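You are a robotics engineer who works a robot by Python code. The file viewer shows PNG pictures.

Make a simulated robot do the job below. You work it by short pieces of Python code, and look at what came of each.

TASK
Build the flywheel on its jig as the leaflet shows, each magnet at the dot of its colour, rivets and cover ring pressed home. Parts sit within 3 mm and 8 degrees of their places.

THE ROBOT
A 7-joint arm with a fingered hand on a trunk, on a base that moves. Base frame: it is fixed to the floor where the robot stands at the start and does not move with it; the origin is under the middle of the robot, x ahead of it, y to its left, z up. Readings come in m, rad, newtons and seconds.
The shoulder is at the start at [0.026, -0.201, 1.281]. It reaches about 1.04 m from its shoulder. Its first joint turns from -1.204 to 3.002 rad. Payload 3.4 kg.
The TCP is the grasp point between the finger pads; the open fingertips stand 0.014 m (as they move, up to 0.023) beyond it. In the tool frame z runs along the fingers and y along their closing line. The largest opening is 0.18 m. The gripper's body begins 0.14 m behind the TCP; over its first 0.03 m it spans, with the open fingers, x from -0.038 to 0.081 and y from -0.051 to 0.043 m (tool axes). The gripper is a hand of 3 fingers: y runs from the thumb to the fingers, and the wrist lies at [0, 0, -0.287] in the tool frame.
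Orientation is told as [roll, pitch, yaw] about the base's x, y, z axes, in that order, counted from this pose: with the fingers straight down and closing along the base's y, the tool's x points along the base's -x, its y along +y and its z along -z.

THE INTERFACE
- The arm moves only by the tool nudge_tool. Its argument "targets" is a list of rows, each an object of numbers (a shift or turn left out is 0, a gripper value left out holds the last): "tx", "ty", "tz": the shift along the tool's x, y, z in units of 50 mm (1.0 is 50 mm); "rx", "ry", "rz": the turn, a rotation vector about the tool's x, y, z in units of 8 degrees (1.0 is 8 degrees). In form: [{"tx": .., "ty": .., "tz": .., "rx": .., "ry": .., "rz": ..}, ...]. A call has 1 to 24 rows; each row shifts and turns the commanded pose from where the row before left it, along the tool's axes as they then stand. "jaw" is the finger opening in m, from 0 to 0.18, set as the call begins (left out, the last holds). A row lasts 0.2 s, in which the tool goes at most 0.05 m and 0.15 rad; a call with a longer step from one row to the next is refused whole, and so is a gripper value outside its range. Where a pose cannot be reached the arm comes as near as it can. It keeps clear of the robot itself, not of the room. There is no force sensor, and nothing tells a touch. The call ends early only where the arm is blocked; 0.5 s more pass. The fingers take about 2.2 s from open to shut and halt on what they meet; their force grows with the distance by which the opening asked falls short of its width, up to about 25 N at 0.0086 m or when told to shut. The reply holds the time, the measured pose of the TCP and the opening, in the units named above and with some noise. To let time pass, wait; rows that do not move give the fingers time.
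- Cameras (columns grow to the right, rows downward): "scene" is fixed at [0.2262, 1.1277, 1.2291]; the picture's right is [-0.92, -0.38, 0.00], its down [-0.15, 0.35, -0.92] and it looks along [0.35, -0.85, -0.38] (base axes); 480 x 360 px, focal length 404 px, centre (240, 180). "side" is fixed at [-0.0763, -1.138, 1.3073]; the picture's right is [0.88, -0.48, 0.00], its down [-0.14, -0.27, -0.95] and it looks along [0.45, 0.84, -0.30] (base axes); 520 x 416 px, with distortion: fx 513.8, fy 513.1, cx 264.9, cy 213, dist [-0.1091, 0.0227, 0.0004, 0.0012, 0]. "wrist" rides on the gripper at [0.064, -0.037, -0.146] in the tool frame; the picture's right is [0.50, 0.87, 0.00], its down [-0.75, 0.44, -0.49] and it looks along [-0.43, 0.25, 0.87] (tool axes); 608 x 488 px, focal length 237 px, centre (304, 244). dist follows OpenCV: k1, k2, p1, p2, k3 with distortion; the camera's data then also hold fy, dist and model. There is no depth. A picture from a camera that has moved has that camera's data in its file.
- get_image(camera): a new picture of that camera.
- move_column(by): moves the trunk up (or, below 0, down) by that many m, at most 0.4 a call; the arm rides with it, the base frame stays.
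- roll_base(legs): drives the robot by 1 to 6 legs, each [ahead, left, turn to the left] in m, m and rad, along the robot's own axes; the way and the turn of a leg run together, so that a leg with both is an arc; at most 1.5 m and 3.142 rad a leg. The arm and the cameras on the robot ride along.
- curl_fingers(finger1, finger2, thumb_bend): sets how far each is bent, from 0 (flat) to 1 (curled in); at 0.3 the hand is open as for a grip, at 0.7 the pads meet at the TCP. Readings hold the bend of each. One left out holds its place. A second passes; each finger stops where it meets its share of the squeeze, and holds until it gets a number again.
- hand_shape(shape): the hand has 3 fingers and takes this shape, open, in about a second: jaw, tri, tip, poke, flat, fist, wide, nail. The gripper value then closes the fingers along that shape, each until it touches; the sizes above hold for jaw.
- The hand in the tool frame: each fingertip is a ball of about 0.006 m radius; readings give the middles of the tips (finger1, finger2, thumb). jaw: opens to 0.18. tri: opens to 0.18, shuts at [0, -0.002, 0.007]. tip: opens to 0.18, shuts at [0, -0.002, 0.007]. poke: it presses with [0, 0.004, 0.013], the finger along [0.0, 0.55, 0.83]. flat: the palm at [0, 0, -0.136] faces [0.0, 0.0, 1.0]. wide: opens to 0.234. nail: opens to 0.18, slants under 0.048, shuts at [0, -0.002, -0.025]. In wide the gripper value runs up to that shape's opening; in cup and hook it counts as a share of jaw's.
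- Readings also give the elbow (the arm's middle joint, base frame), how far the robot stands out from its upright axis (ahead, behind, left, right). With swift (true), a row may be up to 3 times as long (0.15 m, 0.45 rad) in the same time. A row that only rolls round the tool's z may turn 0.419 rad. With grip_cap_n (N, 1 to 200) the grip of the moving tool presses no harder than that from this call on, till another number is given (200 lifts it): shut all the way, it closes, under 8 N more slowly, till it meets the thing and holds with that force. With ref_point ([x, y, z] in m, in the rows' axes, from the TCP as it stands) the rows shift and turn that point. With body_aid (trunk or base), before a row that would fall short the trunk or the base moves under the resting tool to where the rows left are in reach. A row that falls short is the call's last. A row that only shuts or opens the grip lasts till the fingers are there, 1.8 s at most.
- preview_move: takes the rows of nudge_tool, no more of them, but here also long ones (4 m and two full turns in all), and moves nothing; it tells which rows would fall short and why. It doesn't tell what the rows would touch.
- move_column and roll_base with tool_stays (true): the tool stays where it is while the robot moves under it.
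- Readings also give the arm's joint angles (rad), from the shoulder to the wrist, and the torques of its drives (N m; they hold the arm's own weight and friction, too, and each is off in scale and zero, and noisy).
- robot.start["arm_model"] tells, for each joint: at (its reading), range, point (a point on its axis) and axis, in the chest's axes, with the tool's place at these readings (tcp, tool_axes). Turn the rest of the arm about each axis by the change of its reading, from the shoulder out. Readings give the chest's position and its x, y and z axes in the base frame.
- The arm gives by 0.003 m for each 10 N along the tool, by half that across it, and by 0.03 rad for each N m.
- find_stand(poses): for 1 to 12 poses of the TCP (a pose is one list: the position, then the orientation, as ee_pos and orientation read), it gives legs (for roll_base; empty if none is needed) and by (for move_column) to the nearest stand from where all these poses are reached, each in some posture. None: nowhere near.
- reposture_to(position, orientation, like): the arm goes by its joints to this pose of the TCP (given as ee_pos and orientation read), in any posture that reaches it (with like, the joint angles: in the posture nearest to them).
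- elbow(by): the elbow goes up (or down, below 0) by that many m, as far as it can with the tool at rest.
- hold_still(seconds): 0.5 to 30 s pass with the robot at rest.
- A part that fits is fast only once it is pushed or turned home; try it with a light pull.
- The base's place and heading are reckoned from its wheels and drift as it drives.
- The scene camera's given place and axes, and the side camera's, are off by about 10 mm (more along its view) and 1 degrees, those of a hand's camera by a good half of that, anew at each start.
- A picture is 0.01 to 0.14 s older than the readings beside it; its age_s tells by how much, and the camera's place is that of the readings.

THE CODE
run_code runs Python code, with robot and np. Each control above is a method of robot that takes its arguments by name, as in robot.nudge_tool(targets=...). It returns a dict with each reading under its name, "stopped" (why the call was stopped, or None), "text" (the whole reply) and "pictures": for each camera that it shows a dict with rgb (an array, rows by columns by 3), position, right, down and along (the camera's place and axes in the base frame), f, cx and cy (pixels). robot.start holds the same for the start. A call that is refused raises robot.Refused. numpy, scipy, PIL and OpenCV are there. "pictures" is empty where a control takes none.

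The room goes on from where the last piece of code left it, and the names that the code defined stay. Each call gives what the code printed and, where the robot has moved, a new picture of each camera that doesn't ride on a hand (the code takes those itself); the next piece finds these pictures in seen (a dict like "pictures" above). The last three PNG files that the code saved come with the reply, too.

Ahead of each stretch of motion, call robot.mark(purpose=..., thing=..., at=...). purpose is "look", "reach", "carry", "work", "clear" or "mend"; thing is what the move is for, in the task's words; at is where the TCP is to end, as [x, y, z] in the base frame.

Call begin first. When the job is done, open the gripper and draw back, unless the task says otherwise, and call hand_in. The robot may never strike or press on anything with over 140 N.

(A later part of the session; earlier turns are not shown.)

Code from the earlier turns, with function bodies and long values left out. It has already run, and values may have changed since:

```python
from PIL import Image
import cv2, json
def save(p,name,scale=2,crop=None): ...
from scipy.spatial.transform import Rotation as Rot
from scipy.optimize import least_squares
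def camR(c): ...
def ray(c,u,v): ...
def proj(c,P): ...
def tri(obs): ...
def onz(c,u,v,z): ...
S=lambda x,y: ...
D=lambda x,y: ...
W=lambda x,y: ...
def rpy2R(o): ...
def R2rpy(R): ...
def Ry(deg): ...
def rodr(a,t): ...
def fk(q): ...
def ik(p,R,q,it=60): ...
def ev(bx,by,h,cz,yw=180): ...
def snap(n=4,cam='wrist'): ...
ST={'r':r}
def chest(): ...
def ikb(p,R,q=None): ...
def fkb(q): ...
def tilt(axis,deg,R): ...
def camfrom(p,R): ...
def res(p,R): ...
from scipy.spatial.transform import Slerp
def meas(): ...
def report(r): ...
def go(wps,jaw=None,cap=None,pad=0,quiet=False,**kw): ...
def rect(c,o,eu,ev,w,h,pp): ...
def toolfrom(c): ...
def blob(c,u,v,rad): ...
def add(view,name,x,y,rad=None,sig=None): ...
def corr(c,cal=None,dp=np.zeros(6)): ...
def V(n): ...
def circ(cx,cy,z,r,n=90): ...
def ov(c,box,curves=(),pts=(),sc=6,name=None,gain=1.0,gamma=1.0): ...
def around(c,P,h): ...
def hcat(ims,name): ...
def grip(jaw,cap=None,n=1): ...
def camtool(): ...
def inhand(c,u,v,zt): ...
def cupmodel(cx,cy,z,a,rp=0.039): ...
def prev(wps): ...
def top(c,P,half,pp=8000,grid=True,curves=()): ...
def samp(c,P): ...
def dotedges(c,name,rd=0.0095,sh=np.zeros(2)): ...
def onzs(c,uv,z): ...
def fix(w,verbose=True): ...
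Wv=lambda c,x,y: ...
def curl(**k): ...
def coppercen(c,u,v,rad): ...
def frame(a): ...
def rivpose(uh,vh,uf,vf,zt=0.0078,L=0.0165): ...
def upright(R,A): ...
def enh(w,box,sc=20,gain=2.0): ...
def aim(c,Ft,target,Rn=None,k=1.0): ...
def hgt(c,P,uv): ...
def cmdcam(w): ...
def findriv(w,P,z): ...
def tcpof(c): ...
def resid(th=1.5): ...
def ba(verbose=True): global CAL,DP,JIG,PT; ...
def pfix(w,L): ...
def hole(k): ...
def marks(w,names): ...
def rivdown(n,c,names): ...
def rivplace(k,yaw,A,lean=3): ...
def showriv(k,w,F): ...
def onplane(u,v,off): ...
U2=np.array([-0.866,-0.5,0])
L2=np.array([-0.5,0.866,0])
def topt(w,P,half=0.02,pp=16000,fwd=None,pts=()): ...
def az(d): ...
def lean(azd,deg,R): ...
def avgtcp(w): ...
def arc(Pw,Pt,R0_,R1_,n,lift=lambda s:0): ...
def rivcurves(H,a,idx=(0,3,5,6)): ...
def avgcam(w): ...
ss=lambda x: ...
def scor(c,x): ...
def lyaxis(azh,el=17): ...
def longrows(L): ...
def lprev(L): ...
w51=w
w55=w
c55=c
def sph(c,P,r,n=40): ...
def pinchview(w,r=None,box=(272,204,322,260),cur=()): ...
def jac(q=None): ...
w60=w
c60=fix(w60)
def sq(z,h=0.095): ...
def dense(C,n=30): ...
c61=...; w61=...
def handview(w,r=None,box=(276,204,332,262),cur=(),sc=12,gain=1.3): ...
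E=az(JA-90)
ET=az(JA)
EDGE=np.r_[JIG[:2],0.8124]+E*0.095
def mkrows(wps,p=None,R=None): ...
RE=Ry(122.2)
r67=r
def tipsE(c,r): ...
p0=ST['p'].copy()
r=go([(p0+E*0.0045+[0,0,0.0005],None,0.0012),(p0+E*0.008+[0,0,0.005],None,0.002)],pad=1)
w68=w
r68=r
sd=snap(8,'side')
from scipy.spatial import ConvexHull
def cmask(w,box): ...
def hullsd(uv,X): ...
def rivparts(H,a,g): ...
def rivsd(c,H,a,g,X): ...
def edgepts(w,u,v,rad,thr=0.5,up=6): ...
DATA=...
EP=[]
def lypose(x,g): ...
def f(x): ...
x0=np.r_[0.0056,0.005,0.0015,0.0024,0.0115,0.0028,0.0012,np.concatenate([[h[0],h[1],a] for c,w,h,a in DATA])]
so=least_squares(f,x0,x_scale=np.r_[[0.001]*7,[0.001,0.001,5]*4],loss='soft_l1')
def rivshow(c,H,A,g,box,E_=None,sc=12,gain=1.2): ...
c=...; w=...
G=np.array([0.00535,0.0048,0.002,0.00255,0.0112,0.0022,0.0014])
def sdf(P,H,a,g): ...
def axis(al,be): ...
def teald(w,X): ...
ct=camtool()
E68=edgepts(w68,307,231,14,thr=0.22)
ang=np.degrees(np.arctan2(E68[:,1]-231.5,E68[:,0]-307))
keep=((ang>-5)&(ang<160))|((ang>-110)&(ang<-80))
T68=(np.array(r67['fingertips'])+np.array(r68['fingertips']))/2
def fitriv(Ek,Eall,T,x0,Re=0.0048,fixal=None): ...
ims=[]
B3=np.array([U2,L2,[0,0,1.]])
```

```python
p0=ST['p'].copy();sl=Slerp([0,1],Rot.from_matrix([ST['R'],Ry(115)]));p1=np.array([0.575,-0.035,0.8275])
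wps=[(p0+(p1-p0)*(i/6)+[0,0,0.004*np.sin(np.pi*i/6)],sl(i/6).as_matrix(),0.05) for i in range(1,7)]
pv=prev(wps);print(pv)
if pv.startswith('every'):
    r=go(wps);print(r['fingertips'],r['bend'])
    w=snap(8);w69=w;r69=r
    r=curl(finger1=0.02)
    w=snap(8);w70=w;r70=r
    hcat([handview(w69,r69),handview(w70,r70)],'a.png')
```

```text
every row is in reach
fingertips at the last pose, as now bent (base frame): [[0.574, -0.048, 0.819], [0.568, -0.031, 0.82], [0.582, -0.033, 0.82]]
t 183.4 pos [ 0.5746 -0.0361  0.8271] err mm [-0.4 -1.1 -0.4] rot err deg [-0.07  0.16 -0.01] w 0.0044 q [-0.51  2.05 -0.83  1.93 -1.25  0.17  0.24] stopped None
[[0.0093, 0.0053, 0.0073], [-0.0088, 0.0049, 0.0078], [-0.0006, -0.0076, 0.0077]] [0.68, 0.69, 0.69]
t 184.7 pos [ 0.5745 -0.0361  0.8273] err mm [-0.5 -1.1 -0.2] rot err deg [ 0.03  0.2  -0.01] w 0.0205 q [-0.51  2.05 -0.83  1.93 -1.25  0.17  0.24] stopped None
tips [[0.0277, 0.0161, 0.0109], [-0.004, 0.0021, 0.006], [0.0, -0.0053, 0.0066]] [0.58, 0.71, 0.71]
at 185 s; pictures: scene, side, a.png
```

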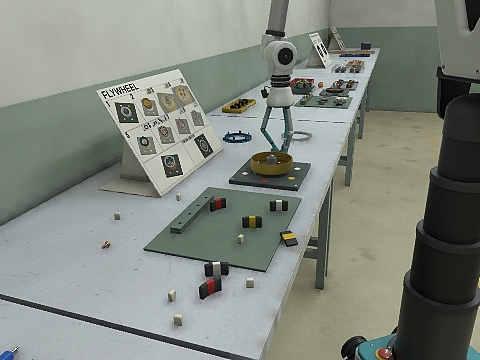

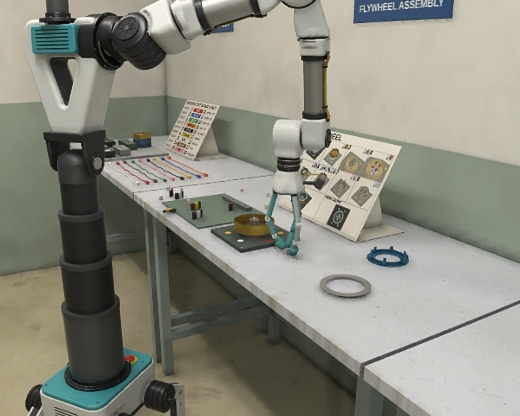

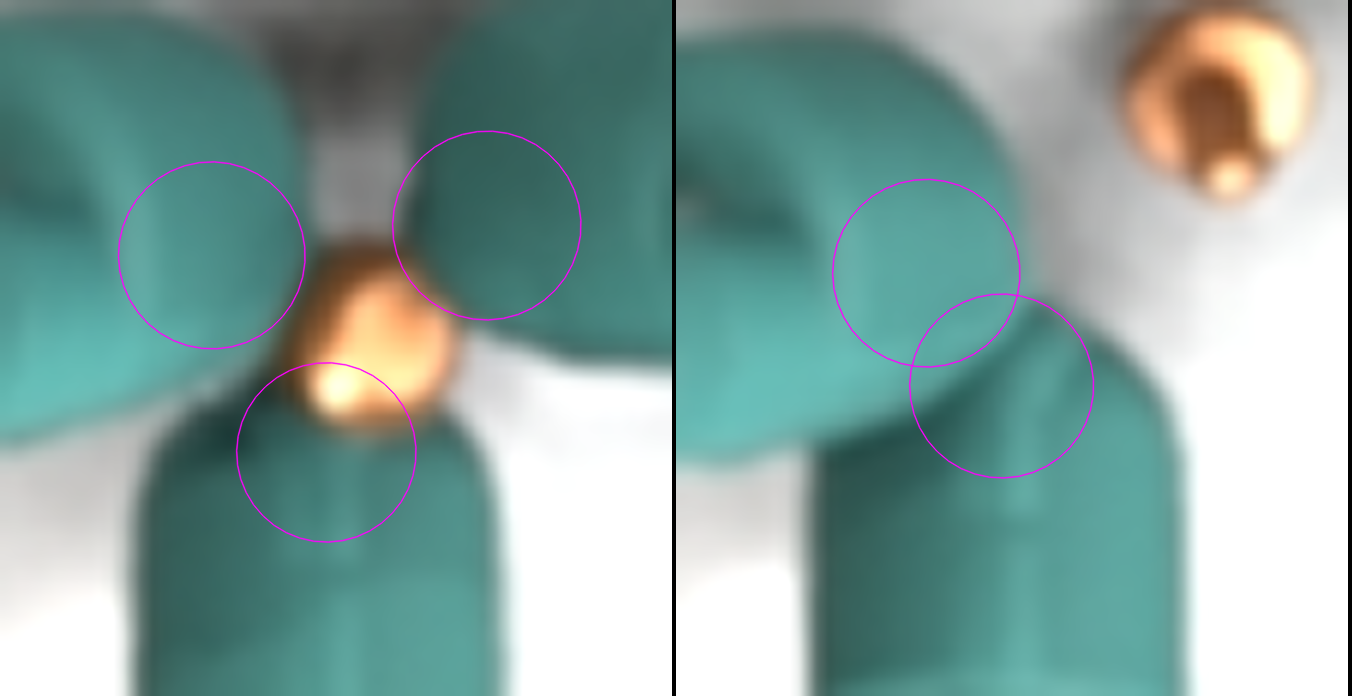

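```python
w=snap(8);w71=w;c=fix(w);c71=c;print(avgtcp(w))
hU=onz(c,321.2,211.7,0.8045);fU=onz(c,322.2,218.7,0.8165);print(hU,fU,B3@(c['Rt'].T@(hU-c['tcp']))*1000)
hcat([rivshow(c,np.r_[hU[:2],0.8029],np.array([0,0,1.]),G,np.array([296,190,346,240]),sc=12)],'a.png');save(w,'b.png')
```

```text
fix {'dR0': 48, 'dYf': 27, 'dWf': 37, 'dWn': 48} dp [-0.7  0.1  0.3 -0.6 -0.5 -0.1] rd 0.0089 rms 0.20 tcp [ 0.5754 -0.036   0.8259]
[ 0.5753 -0.036   0.8265]
[ 0.5742 -0.0515  0.8045] [ 0.574  -0.0512  0.8165] [-15.4953  -0.2929  21.4691]
at 185 s; pictures: a.png, b.png
```

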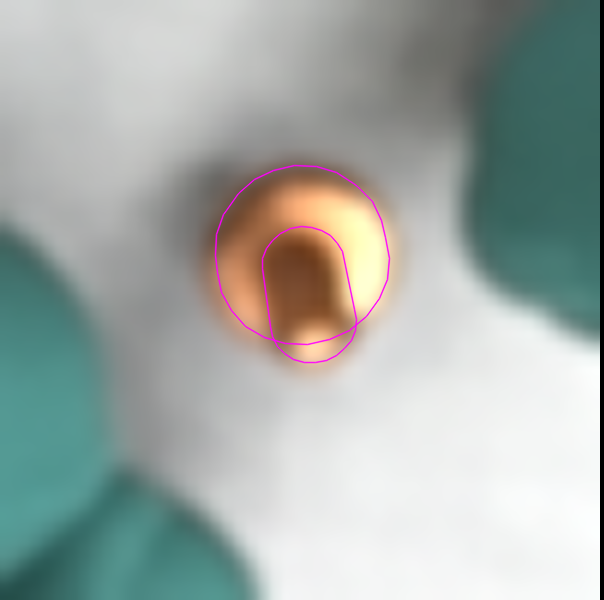

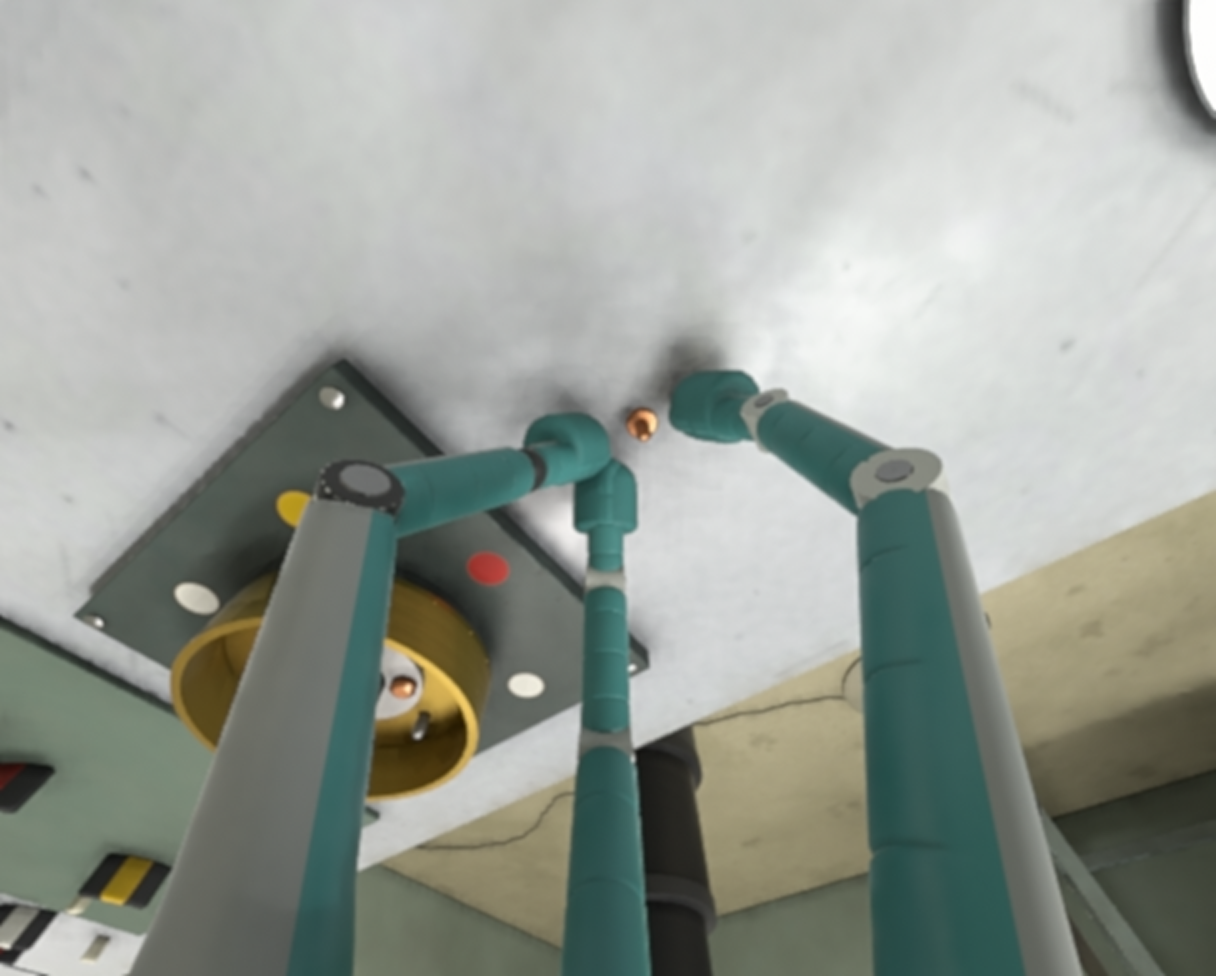

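```python
robot.mark(purpose='mend',thing='rivet',at=[0.576,-0.022,0.826])
u=ST['R']@U2;p0=ST['p'].copy();dz=0.8202-c71['tcp'][2]
r=go([(p0-u*0.003+[0,0,dz],None,0.0025)],jaw=0.038,cap=10,quiet=True);print(r['fingertips'])
p1=ST['p'].copy()
r=go([(p1+u*0.004,None,0.004),(p1+u*0.017+[0,0,0.006],None,0.003)]);print(r['fingertips'])
w=snap(8);w72=w;c=fix(w);c72=c
hcat([ov(c,(264,180,364,270),sc=8)],'a.png')
```

```text
[[0.0221, 0.0125, 0.0074], [-0.0219, 0.0134, 0.0066], [-0.0006, -0.0265, 0.0073]]
t 187.3 pos [ 0.5766 -0.0219  0.8269] err mm [ 0.4 -0.8 -0.9] rot err deg [-0.07  0.16 -0.01] w 0.0391 q [-0.59  2.08 -0.76  1.94 -1.26  0.16  0.31] stopped None
[[0.0221, 0.0125, 0.0074], [-0.0219, 0.0134, 0.0066], [-0.0006, -0.0265, 0.0073]]
fix {'dR0': 48, 'dWn': 48} dp [-0.4 -0.2 -0.5 -1.3 -0.9 -1.8] rd 0.0088 rms 0.21 tcp [ 0.5766 -0.0214  0.8265]
at 187 s; pictures: scene, side, a.png
```

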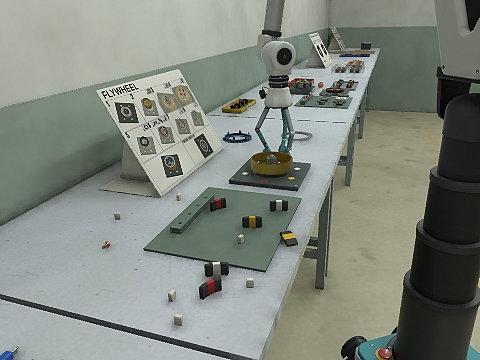

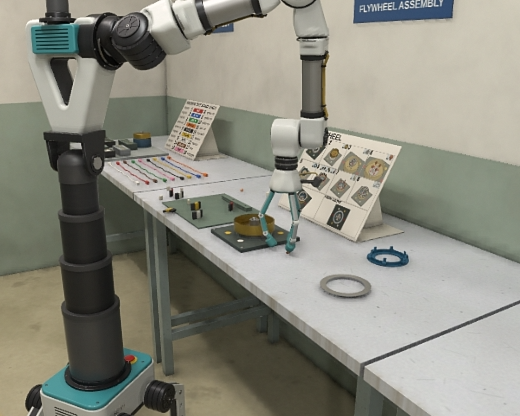

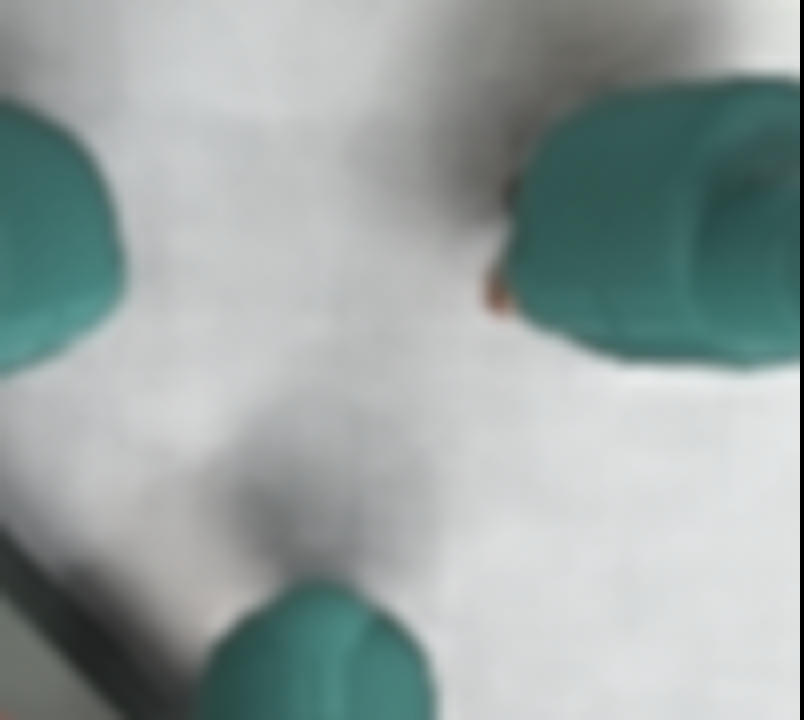

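```python
sd=snap(12,'side');hcat([enh(sd,(268,232,310,268),sc=20,gain=1.1)],'c.png')
for z in (0.802,0.808,0.814): print(z,onz(c72,326.5,216.3,z))
```

```text
0.802 [ 0.5687 -0.0377  0.802 ]
0.808 [ 0.5712 -0.0387  0.808 ]
0.814 [ 0.5737 -0.0396  0.814 ]
at 187 s; pictures: c.png
```

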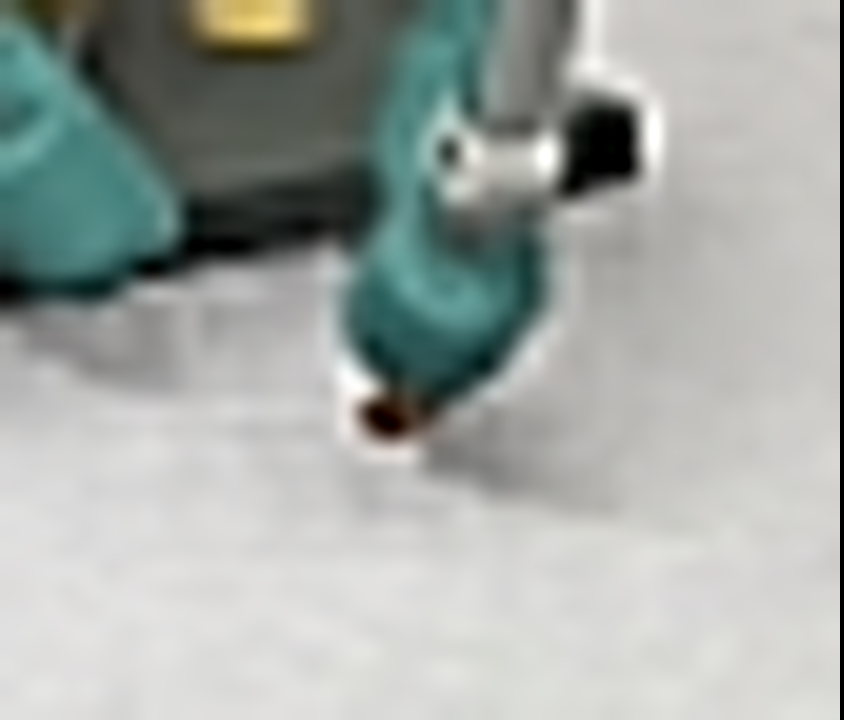

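```python
p1=ST['p'].copy()
r=go([(p1+u*0.005,None,0.003),(p1+u*0.003+[0,0,0.007],None,0.008),(p1-u*0.022+[0,0,0.008],Ry(122),0.012)],jaw=0.032)
w=snap(8);w73=w;c=fix(w);c73=c
hcat([ov(c,(264,180,364,270),sc=8),top(c,[0.574,-0.045,0.8057],0.025,pp=14000)],'a.png')
```

```text
t 189.0 pos [ 0.5731 -0.0434  0.8357] err mm [-1.2 -0.4 -0.1] rot err deg [0.17 0.38 0.04] w 0.0321 q [-0.38  2.03 -0.93  1.94 -1.25  0.21  0.09] stopped None
fix {'dR0': 48, 'dWf': 37, 'dWn': 48} dp [-0.5 -0.1 -0.4 -0.4 -0.6 -0.3] rd 0.0089 rms 0.19 tcp [ 0.5739 -0.0432  0.8344]
at 189 s; pictures: scene, side, a.png
```

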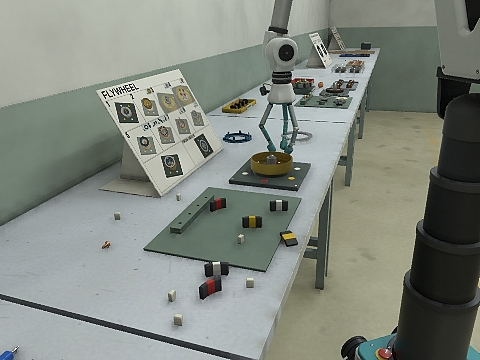

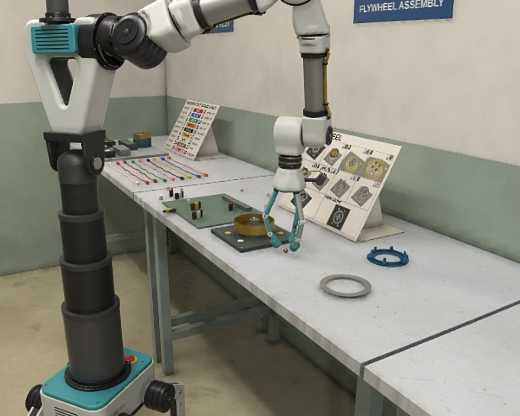

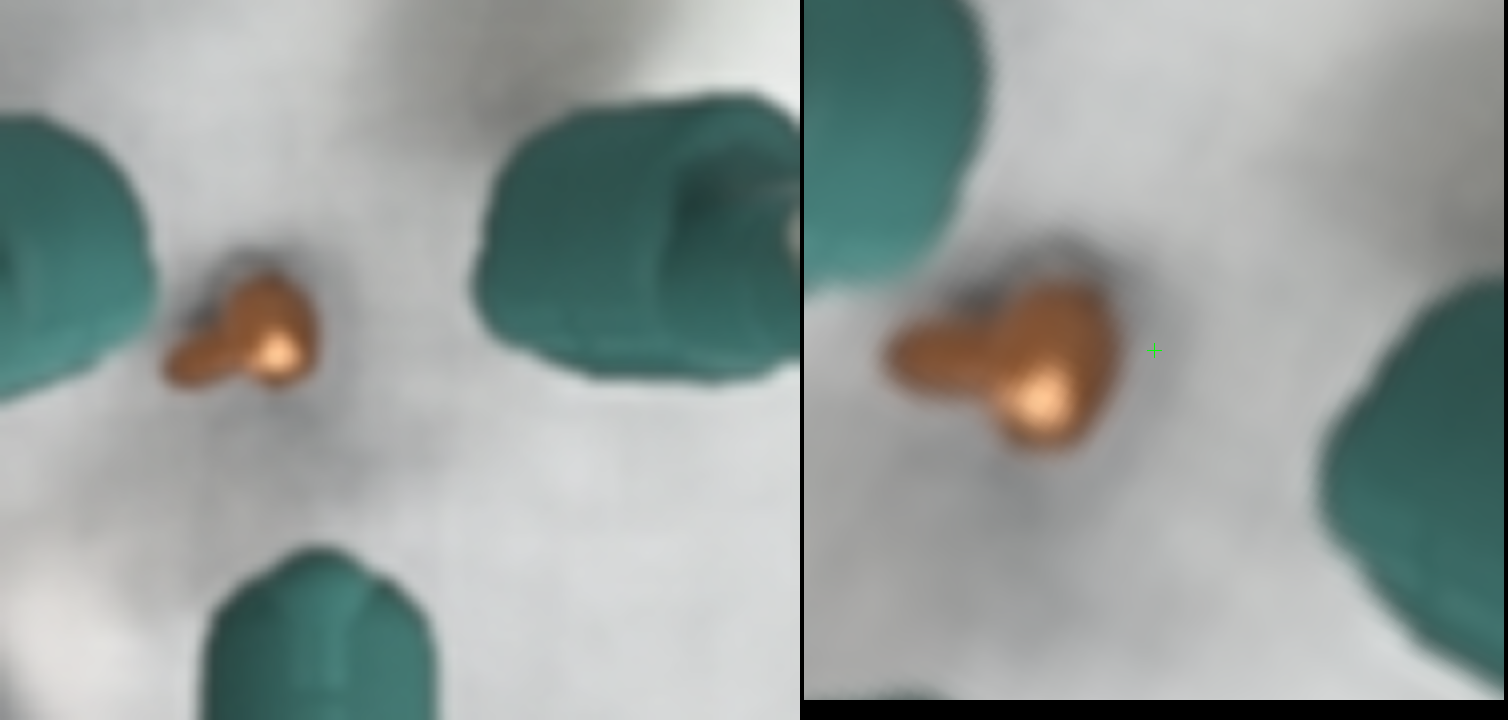

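```python
def fitlying(c,w,h0,a0,z0=0.8005,rad=17,thr=0.25):
    uv=proj(c,h0+lyaxis(a0)*0.005)[0];Ep=edgepts(w,uv[0],uv[1],rad,thr=thr)
    def pose(x):
        H,A,el=lypose(x,G);return H+[0,0,z0-0.8005],A
    s=least_squares(lambda x:rivsd(c,*pose(x),G,Ep)/0.4,[h0[0],h0[1],a0],x_scale=[0.001,0.001,5],loss='soft_l1');print('lying',s.x,np.sqrt(np.mean(s.fun**2))*0.4);return pose(s.x)[0],s.x[2]
hB,aB=fitlying(c73,w73,np.array([0.573,-0.0378,0.8057]),272)
Rv=Ry(aB-150)
tg=np.r_[(hB-az(aB)*0.001)[:2],0.8147]-(c73['tcp']-ST['p'])
robot.mark(purpose='mend',thing='rivet',at=[float(x) for x in tg])
r=go([(tg+[0,0,0.005],Rv,0.008),(tg,None,0.003)],pad=1,quiet=True)
r=grip(0.0,cap=5)
w=snap(6);w74=w;r74=r;c=fix(w);c74=c
hcat([handview(w)],'a.png')
```

```text
lying [  0.5732  -0.0383 273.2383] 0.3018028826662092
t 191.8 pos [ 0.5732 -0.0379  0.8164] err mm [-0.4 -0.8  0.3] rot err deg [-0.27  0.3  -0.22] w 0.0057 q [-0.54  2.02 -0.8   1.91 -1.34  0.19  0.2 ] stopped None
tips [[0.0066, 0.0044, 0.0068], [-0.0079, 0.0038, 0.0068], [0.0003, -0.0074, 0.0073]] [0.69, 0.69, 0.69]
fix {'dR0': 48, 'dYf': 48, 'dWf': 39, 'dWn': 48} dp [-0.3  0.1  0.4 -1.6 -1.  -0.5] rd 0.0089 rms 0.17 tcp [ 0.5738 -0.0378  0.815 ]
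at 192 s; pictures: scene, side, a.png
```

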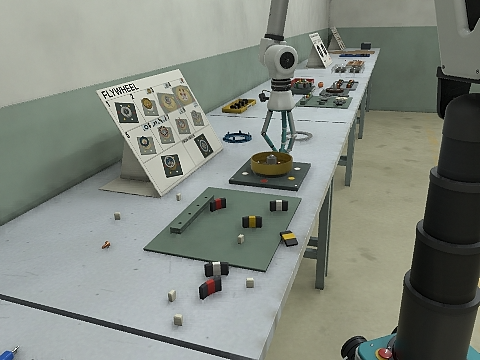

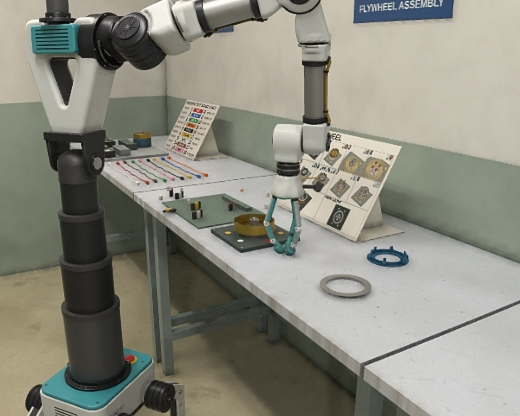

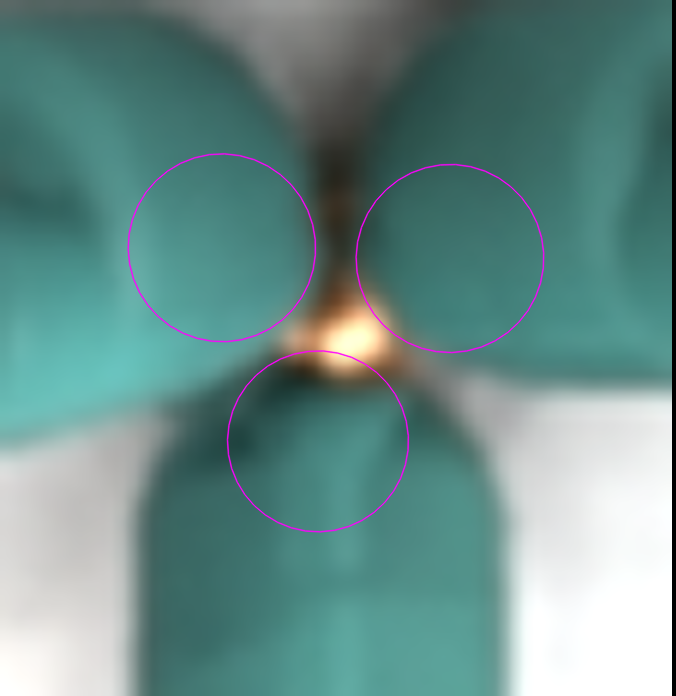

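```python
off=c74['tcp']-ST['p'];print(off)
pe=EDGE-E*0.0085+ET*0.003-off;pe[2]=0.8270-off[2]
robot.mark(purpose='mend',thing='rivet',at=[float(x) for x in pe])
p0=ST['p'].copy()
r=go([(p0+[0,0.002,0.008],None,0.005),(p0+[-0.003,0.018,0.018],RE,0.02),(pe+[0.002,-0.012,0.007],RE,0.02),(pe+[0,0,0.004],RE,0.008),(pe,RE,0.002)],pad=1);print(r['fingertips'])
w=snap(6);w75=w;r75=r;c=fix(w);c75=c;tipsE(c,r)
hcat([handview(w74,r74),handview(w75,r75)],'a.png')
```

```text
[ 0.0002 -0.0007 -0.0011]
t 194.8 pos [0.5616 0.0238 0.8265] err mm [-0.8 -3.6 -1.6] rot err deg [-0.14  0.11  0.24] w 0.0061 q [-0.92  2.34 -0.56  2.01 -1.38 -0.05  0.56] stopped None
[[0.0079, 0.0055, 0.0065], [-0.0075, 0.0054, 0.0068], [0.0003, -0.0074, 0.0073]]
fix {'dYf': 48, 'dWf': 36} dp [ 1.  -0.1 -0.  -0.6 -0.9 -0.9] rd 0.0089 rms 0.17 tcp [0.5629 0.0256 0.8264]
tip s,t,h [2.2 2.4 7.6]
tip s,t,h [-11.2  -5.2   7.3]
tip s,t,h [-10.8   9.8   6.7]
at 195 s; pictures: scene, side, a.png
```

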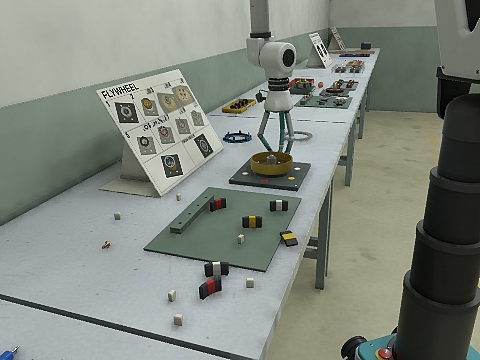

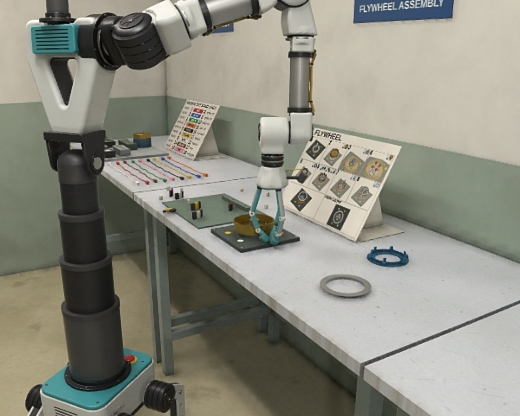

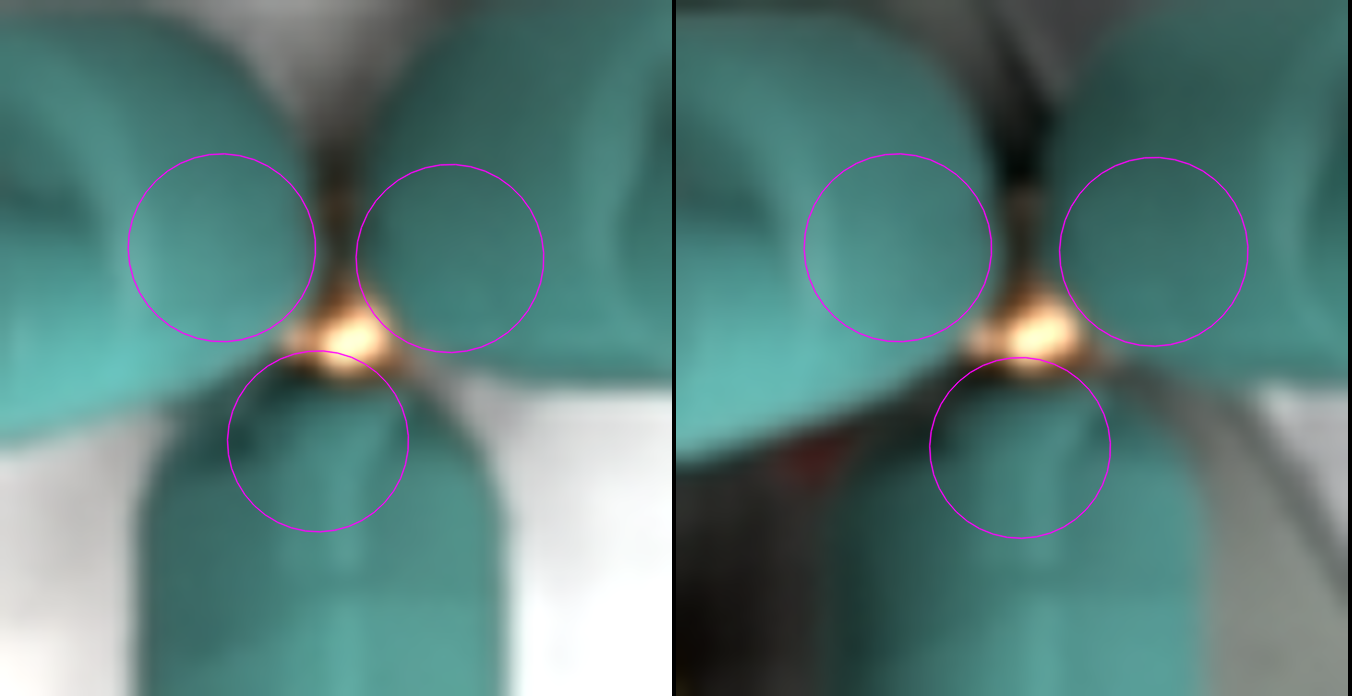

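```python
r=curl(finger1=0.662,finger2=0.683,thumb_bend=0.688)
w=snap(6);w76=w;r76=r;c=fix(w);c76=c;tipsE(c,r)
PV=U2*0.0053+np.array([0,0,0.0073]);Pw=ST['p']+ST['R']@PV
RT=lean(272.2,36,RE);n=10
wps=[(p+[0,0,-0.0008*(i+1)/n]-E*0.001*np.sin(np.pi*(i+1)/n),R,0.05) for i,(p,R) in enumerate(arc(Pw,PV,ST['R'],RT,n))]
pv=prev(wps);print(pv)
if pv.startswith('every'):
    r=go(wps,pad=1);print(r['fingertips'],r['bend'],r['joint torques'])
    w=snap(8);w77=w;r77=r;c=fix(w);c77=c;tipsE(c,r)
    hcat([handview(w76,r76,gain=1.6),ov(c,(276,204,332,262),[dense(sq(0.8124))],sc=12,gain=1.8)],'a.png')
```

```text
t 195.7 pos [0.5613 0.0237 0.8262] err mm [-1.1 -3.7 -1.9] rot err deg [-0.09  0.15  0.24] w 0.0074 q [-0.92  2.34 -0.56  2.01 -1.38 -0.05  0.56] stopped None
tips [[0.013, 0.0071, 0.0064], [-0.0087, 0.0064, 0.0074], [0.0002, -0.0117, 0.0078]] [0.66, 0.68, 0.68]
fix {'dYf': 48, 'dWf': 36} dp [ 1.  -0.1 -0.1 -0.6 -0.9 -0.8] rd 0.0089 rms 0.17 tcp [0.5627 0.0255 0.826 ]
tip s,t,h [7.5 3.4 7.3]
tip s,t,h [-11.6  -6.9   6.3]
tip s,t,h [-13.   13.2   5.8]
every row is in reach
fingertips at the last pose, as now bent (base frame): [[0.563, 0.015, 0.808], [0.552, 0.03, 0.819], [0.571, 0.032, 0.819]]
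t 198.5 pos [0.5585 0.0215 0.8228] err mm [-4.  -2.6  0. ] rot err deg [0.19 0.12 0.04] w 0.0091 q [ 1.14  1.9  -2.35  1.83 -0.18  0.46 -1.4 ] stopped None
[[0.0136, 0.0088, 0.0073], [-0.0098, 0.004, 0.0068], [0.0, -0.0109, 0.0073]] [0.66, 0.68, 0.68] [-1.61, 6.3, 4.61, 3.79, -0.05, 0.38, -0.1]
fix {'dYf': 48, 'dWf': 34} dp [ 0.4  0.8  2.2 -4.2 -0.6 -1.3] rd 0.0091 rms 0.32 tcp [0.5596 0.0213 0.8223]
tip s,t,h [ 5.6 -1.1 -5.5]
tip s,t,h [-12.5  -8.6   8.2]
tip s,t,h [-11.9   9.2   7.2]
at 198 s; pictures: scene, side, a.png
```

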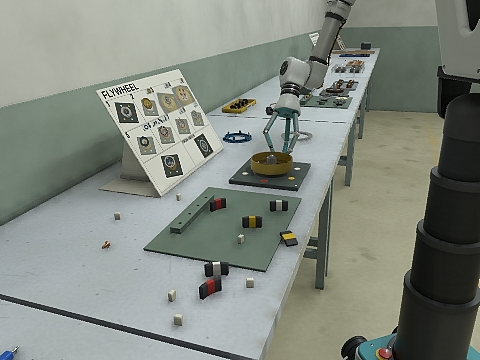

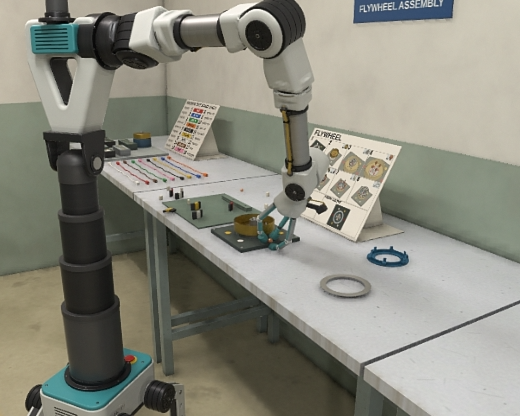

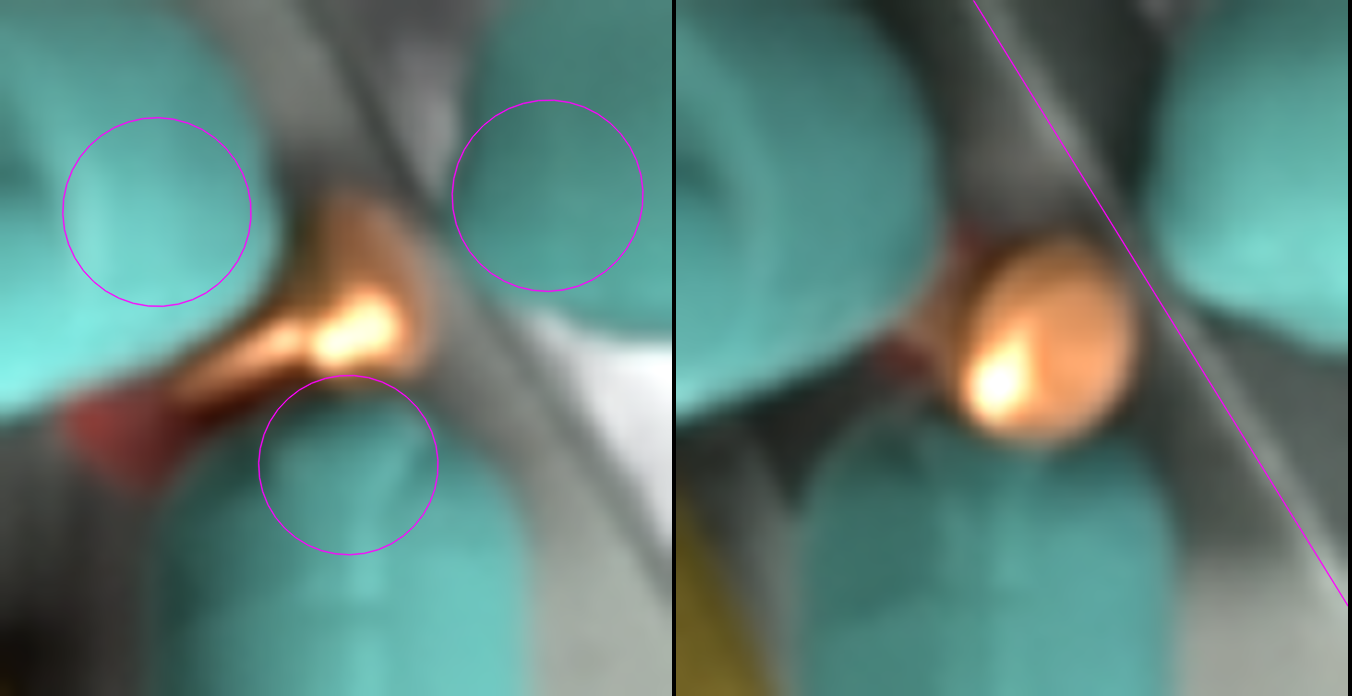

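```python
def headE(c,u,v): 
    hx=onz(c,u,v,0.8124+0.0058);print('head s,t,h',((hx-EDGE)@np.array([E,ET,[0,0,1]]).T*1000).round(1));return hx
headE(c77,306.75,232.3)
r=go([(ST['p']+E*0.004,None,0.0014)],pad=1);print(r['fingertips'],r['bend'],r['joint torques'])
w=snap(8);w78=w;r78=r;c=fix(w);c78=c;tipsE(c,r)
hcat([handview(w,r,gain=1.6),ov(c,(276,204,332,262),[dense(sq(0.8124))],sc=12,gain=1.8)],'a.png')
```

```text
head s,t,h [-3.8 -1.6  5.8]
t 199.7 pos [0.5594 0.0195 0.8227] err mm [-3.3 -0.6 -0.1] rot err deg [ 0.26  0.04 -0.08] w 0.0084 q [ 1.15  1.9  -2.36  1.83 -0.18  0.47 -1.4 ] stopped None
[[0.0123, 0.009, 0.0067], [-0.0111, 0.004, 0.0086], [-0.0001, -0.011, 0.0081]] [0.66, 0.68, 0.68] [-2.41, 8.37, 3.99, 2.3, -0.01, 0.09, -0.14]
fix {'dYf': 48, 'dWf': 34} dp [ 0.3  0.6  2.1 -3.9 -0.6 -1.5] rd 0.0091 rms 0.33 tcp [0.5601 0.0209 0.822 ]
tip s,t,h [ 5.5 -1.4 -4.7]
tip s,t,h [-14.   -8.7   7.2]
tip s,t,h [-12.    9.8   6.4]
at 200 s; pictures: scene, side, a.png
```

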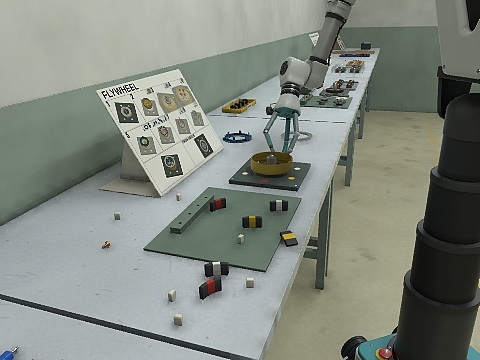

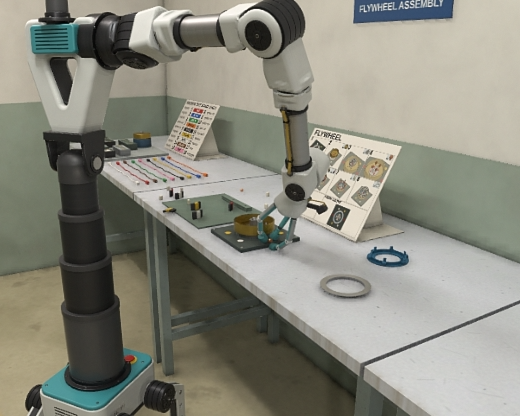

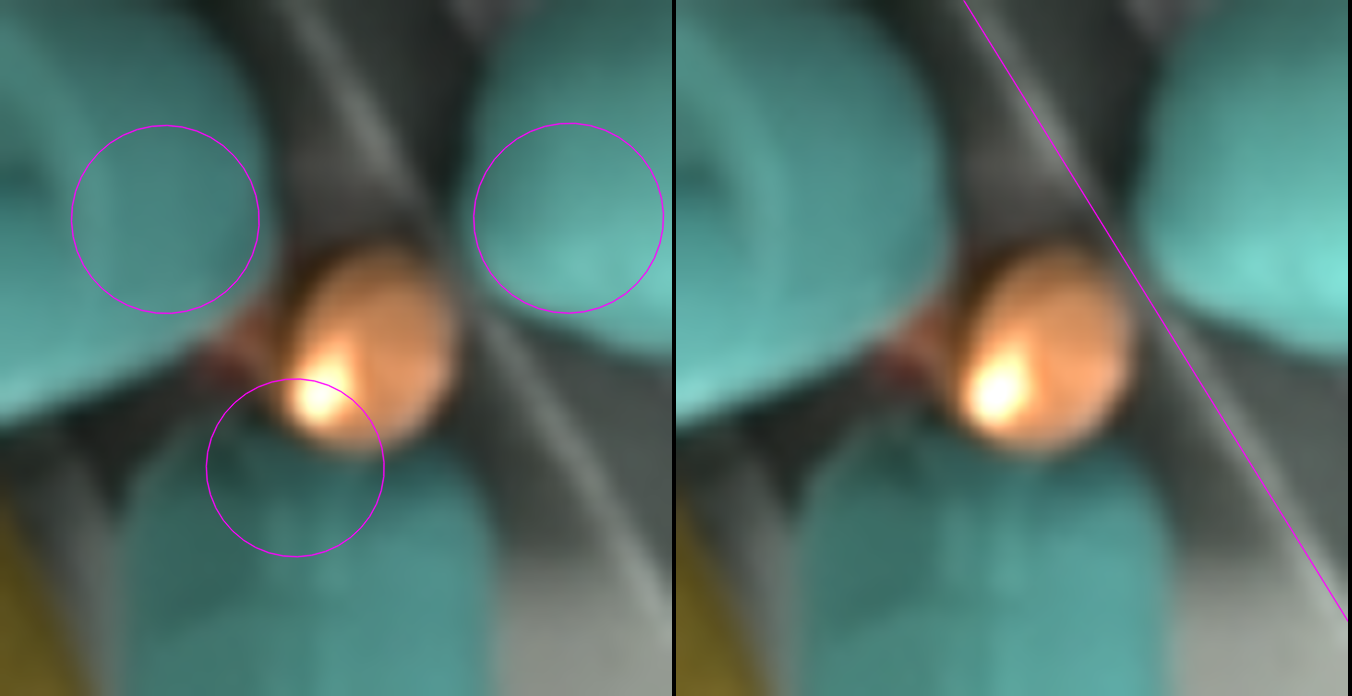

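```python
p0=ST['p'].copy()
r=go([(p0+[0,0,0.0016]-ET*0.002,None,0.0016),(p0+[0,0,0.0016]-ET*0.002+E*0.0025,None,0.0013)],pad=1);print(r['fingertips'],r['bend'],r['joint torques'])
w=snap(8);w79=w;r79=r;c=fix(w);c79=c;tipsE(c,r)
hcat([handview(w,r,gain=1.6),ov(c,(276,204,332,262),[dense(sq(0.8124))],sc=12,gain=1.8)],'a.png')
```

```text
t 201.7 pos [0.5604 0.0157 0.8227] err mm [-0.4 -1.9 -1.7] rot err deg [ 0.03  0.05 -0.1 ] w 0.0069 q [ 1.14  1.91 -2.35  1.82 -0.18  0.47 -1.4 ] stopped None
[[0.0118, 0.0071, 0.0068], [-0.0109, 0.0067, 0.0091], [-0.0001, -0.011, 0.0081]] [0.67, 0.67, 0.68] [-2.98, 8.28, 5.1, 1.98, 0.08, 0.35, -0.04]
fix {'dYf': 48, 'dWf': 34} dp [ 0.4 -0.5  0.7 -2.1 -0.4 -0.3] rd 0.0091 rms 0.31 tcp [0.5607 0.0171 0.8226]
tip s,t,h [ 8.2  0.4 -3.3]
tip s,t,h [ -9.2 -10.5   6.4]
tip s,t,h [-8.2 10.2  6.9]
at 202 s; pictures: scene, side, a.png
```

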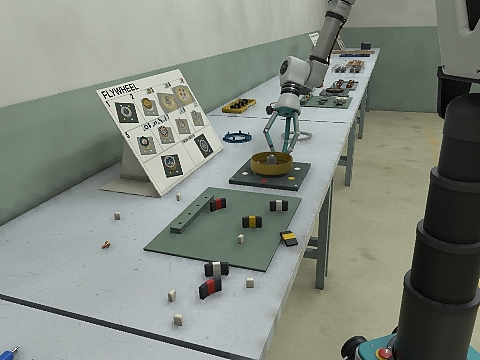

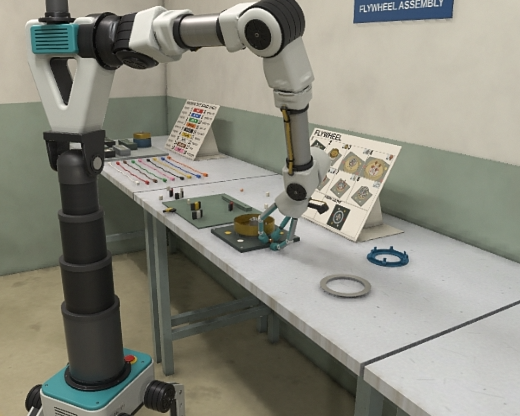

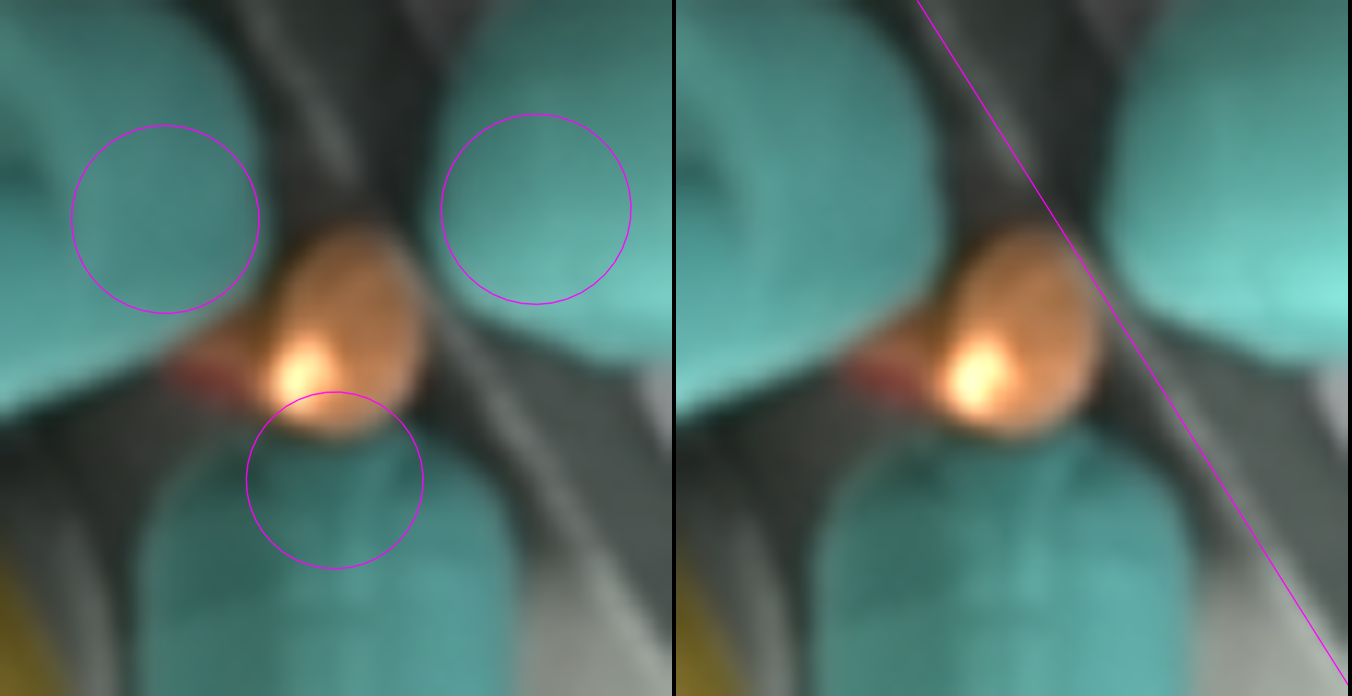

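```python
hx79=headE(c79,304.6,231.8)
r=grip(0.0,cap=4)
w=snap(8);w80=w;r80=r;c=fix(w);c80=c;tipsE(c,r);print(r['joint torques'])
hcat([handview(w,r,gain=1.6),ov(c,(276,204,332,262),[dense(sq(0.8124))],sc=12,gain=1.8)],'a.png')
```

```text
head s,t,h [-1.6 -0.2  5.8]
t 202.5 pos [0.5604 0.0156 0.8228] err mm [-0.4 -2.  -1.6] rot err deg [ 0.03  0.05 -0.1 ] w 0.0051 q [ 1.14  1.91 -2.35  1.82 -0.18  0.47 -1.4 ] stopped None
tips [[0.0091, 0.0058, 0.0074], [-0.0081, 0.0039, 0.0073], [0.0008, -0.0084, 0.0066]] [0.68, 0.69, 0.69]
fix {'dYf': 48, 'dWf': 34} dp [ 0.4 -0.5  0.7 -2.1 -0.5 -0.1] rd 0.0091 rms 0.31 tcp [0.5606 0.0171 0.8228]
tip s,t,h [ 5.4  0.2 -2. ]
tip s,t,h [-7.4 -6.7  7.4]
tip s,t,h [-5.7  8.4  7. ]
[-2.34, 8.45, 4.95, 1.76, 0.17, 0.21, -0.13]
at 202 s; pictures: scene, side, a.png
```

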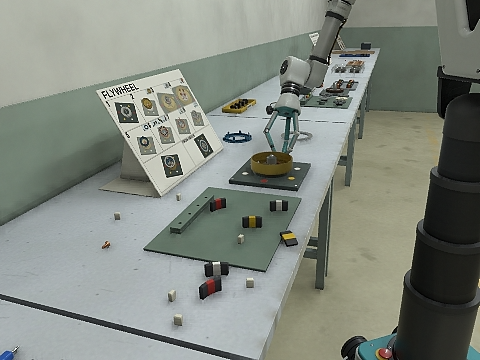

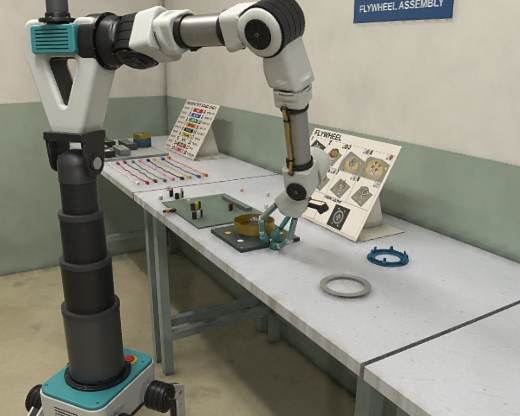

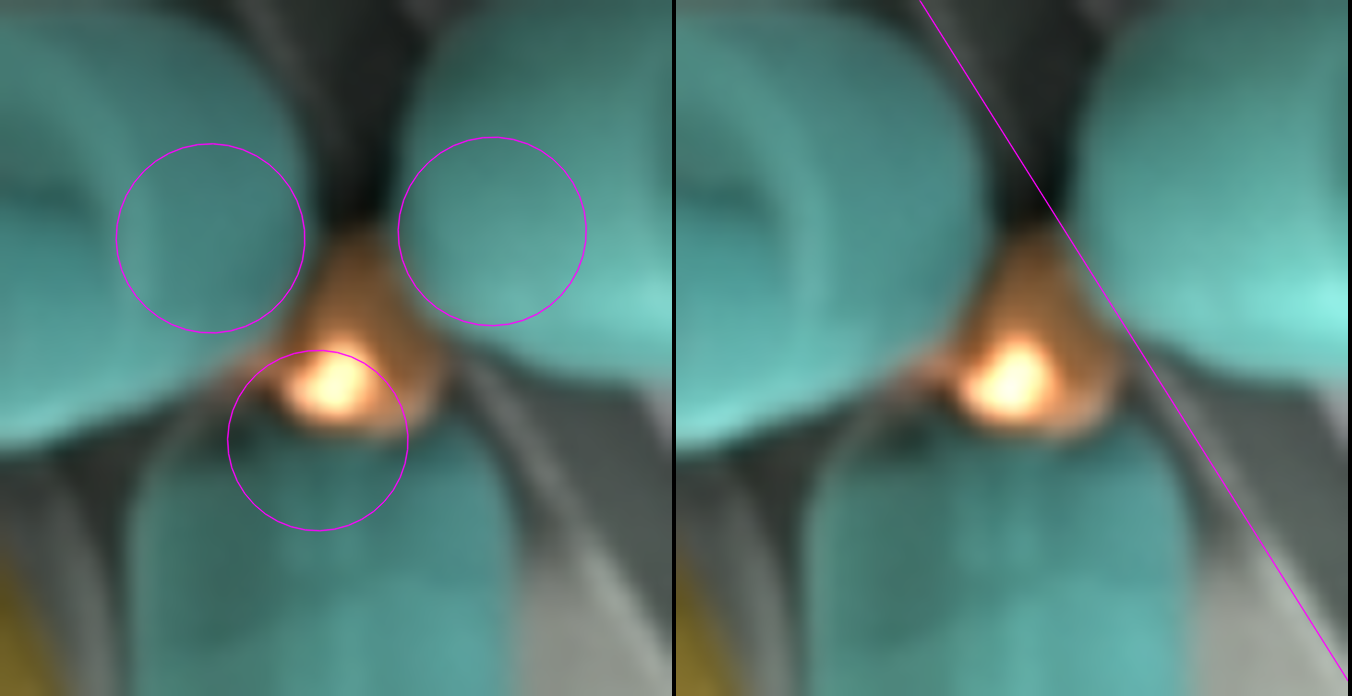

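```python
def rivshow2(c,H,A,g,box,sc=12,gain=1.6,gamma=0.8):
    im=rivshow(dict(c,rgb=255*(np.clip(c['rgb']*gain,0,255)/255)**gamma),H,A,g,box,sc=sc,gain=1)
    a,e1,e2=frame(np.array(A,float));t=np.linspace(0,2*np.pi,30)[:,None]
    C=H-a*g[1]/2+(g[0]-g[2]*0.7)*(np.cos(t)*e1+np.sin(t)*e2);cv2.polylines(im,[((proj(c,C)-box[:2])*sc).astype(np.int32)],False,(0,255,255),1,cv2.LINE_AA);return im
bx=np.array([288,216,320,246]);rows_=[]
for c_,(u_,v_) in [(c78,(306.4,233.2)),(c79,(304.0,231.8)),(c80,(305.6,231.5))]:
    hx=onz(c_,u_,v_,0.8124+0.0058);print(((hx-EDGE)@np.array([E,ET,[0,0,1]]).T*1000).round(1))
    rows_.append(np.hstack([ov(dict(c_,rgb=255*(np.clip(c_['rgb']*1.6,0,255)/255)**0.8),bx,sc=10)]+[rivshow2(c_,hx,lyaxis(a,el),G,bx,sc=10) for a,el in [(272,17),(285,17),(298,17),(272,2)]]))
Image.fromarray(np.vstack(rows_)).save('a.png')
```

```text
[-3.9 -1.6  5.8]
[-2.1 -0.1  5.8]
[-0.7 -0.2  5.8]
at 202 s; pictures: a.png
```

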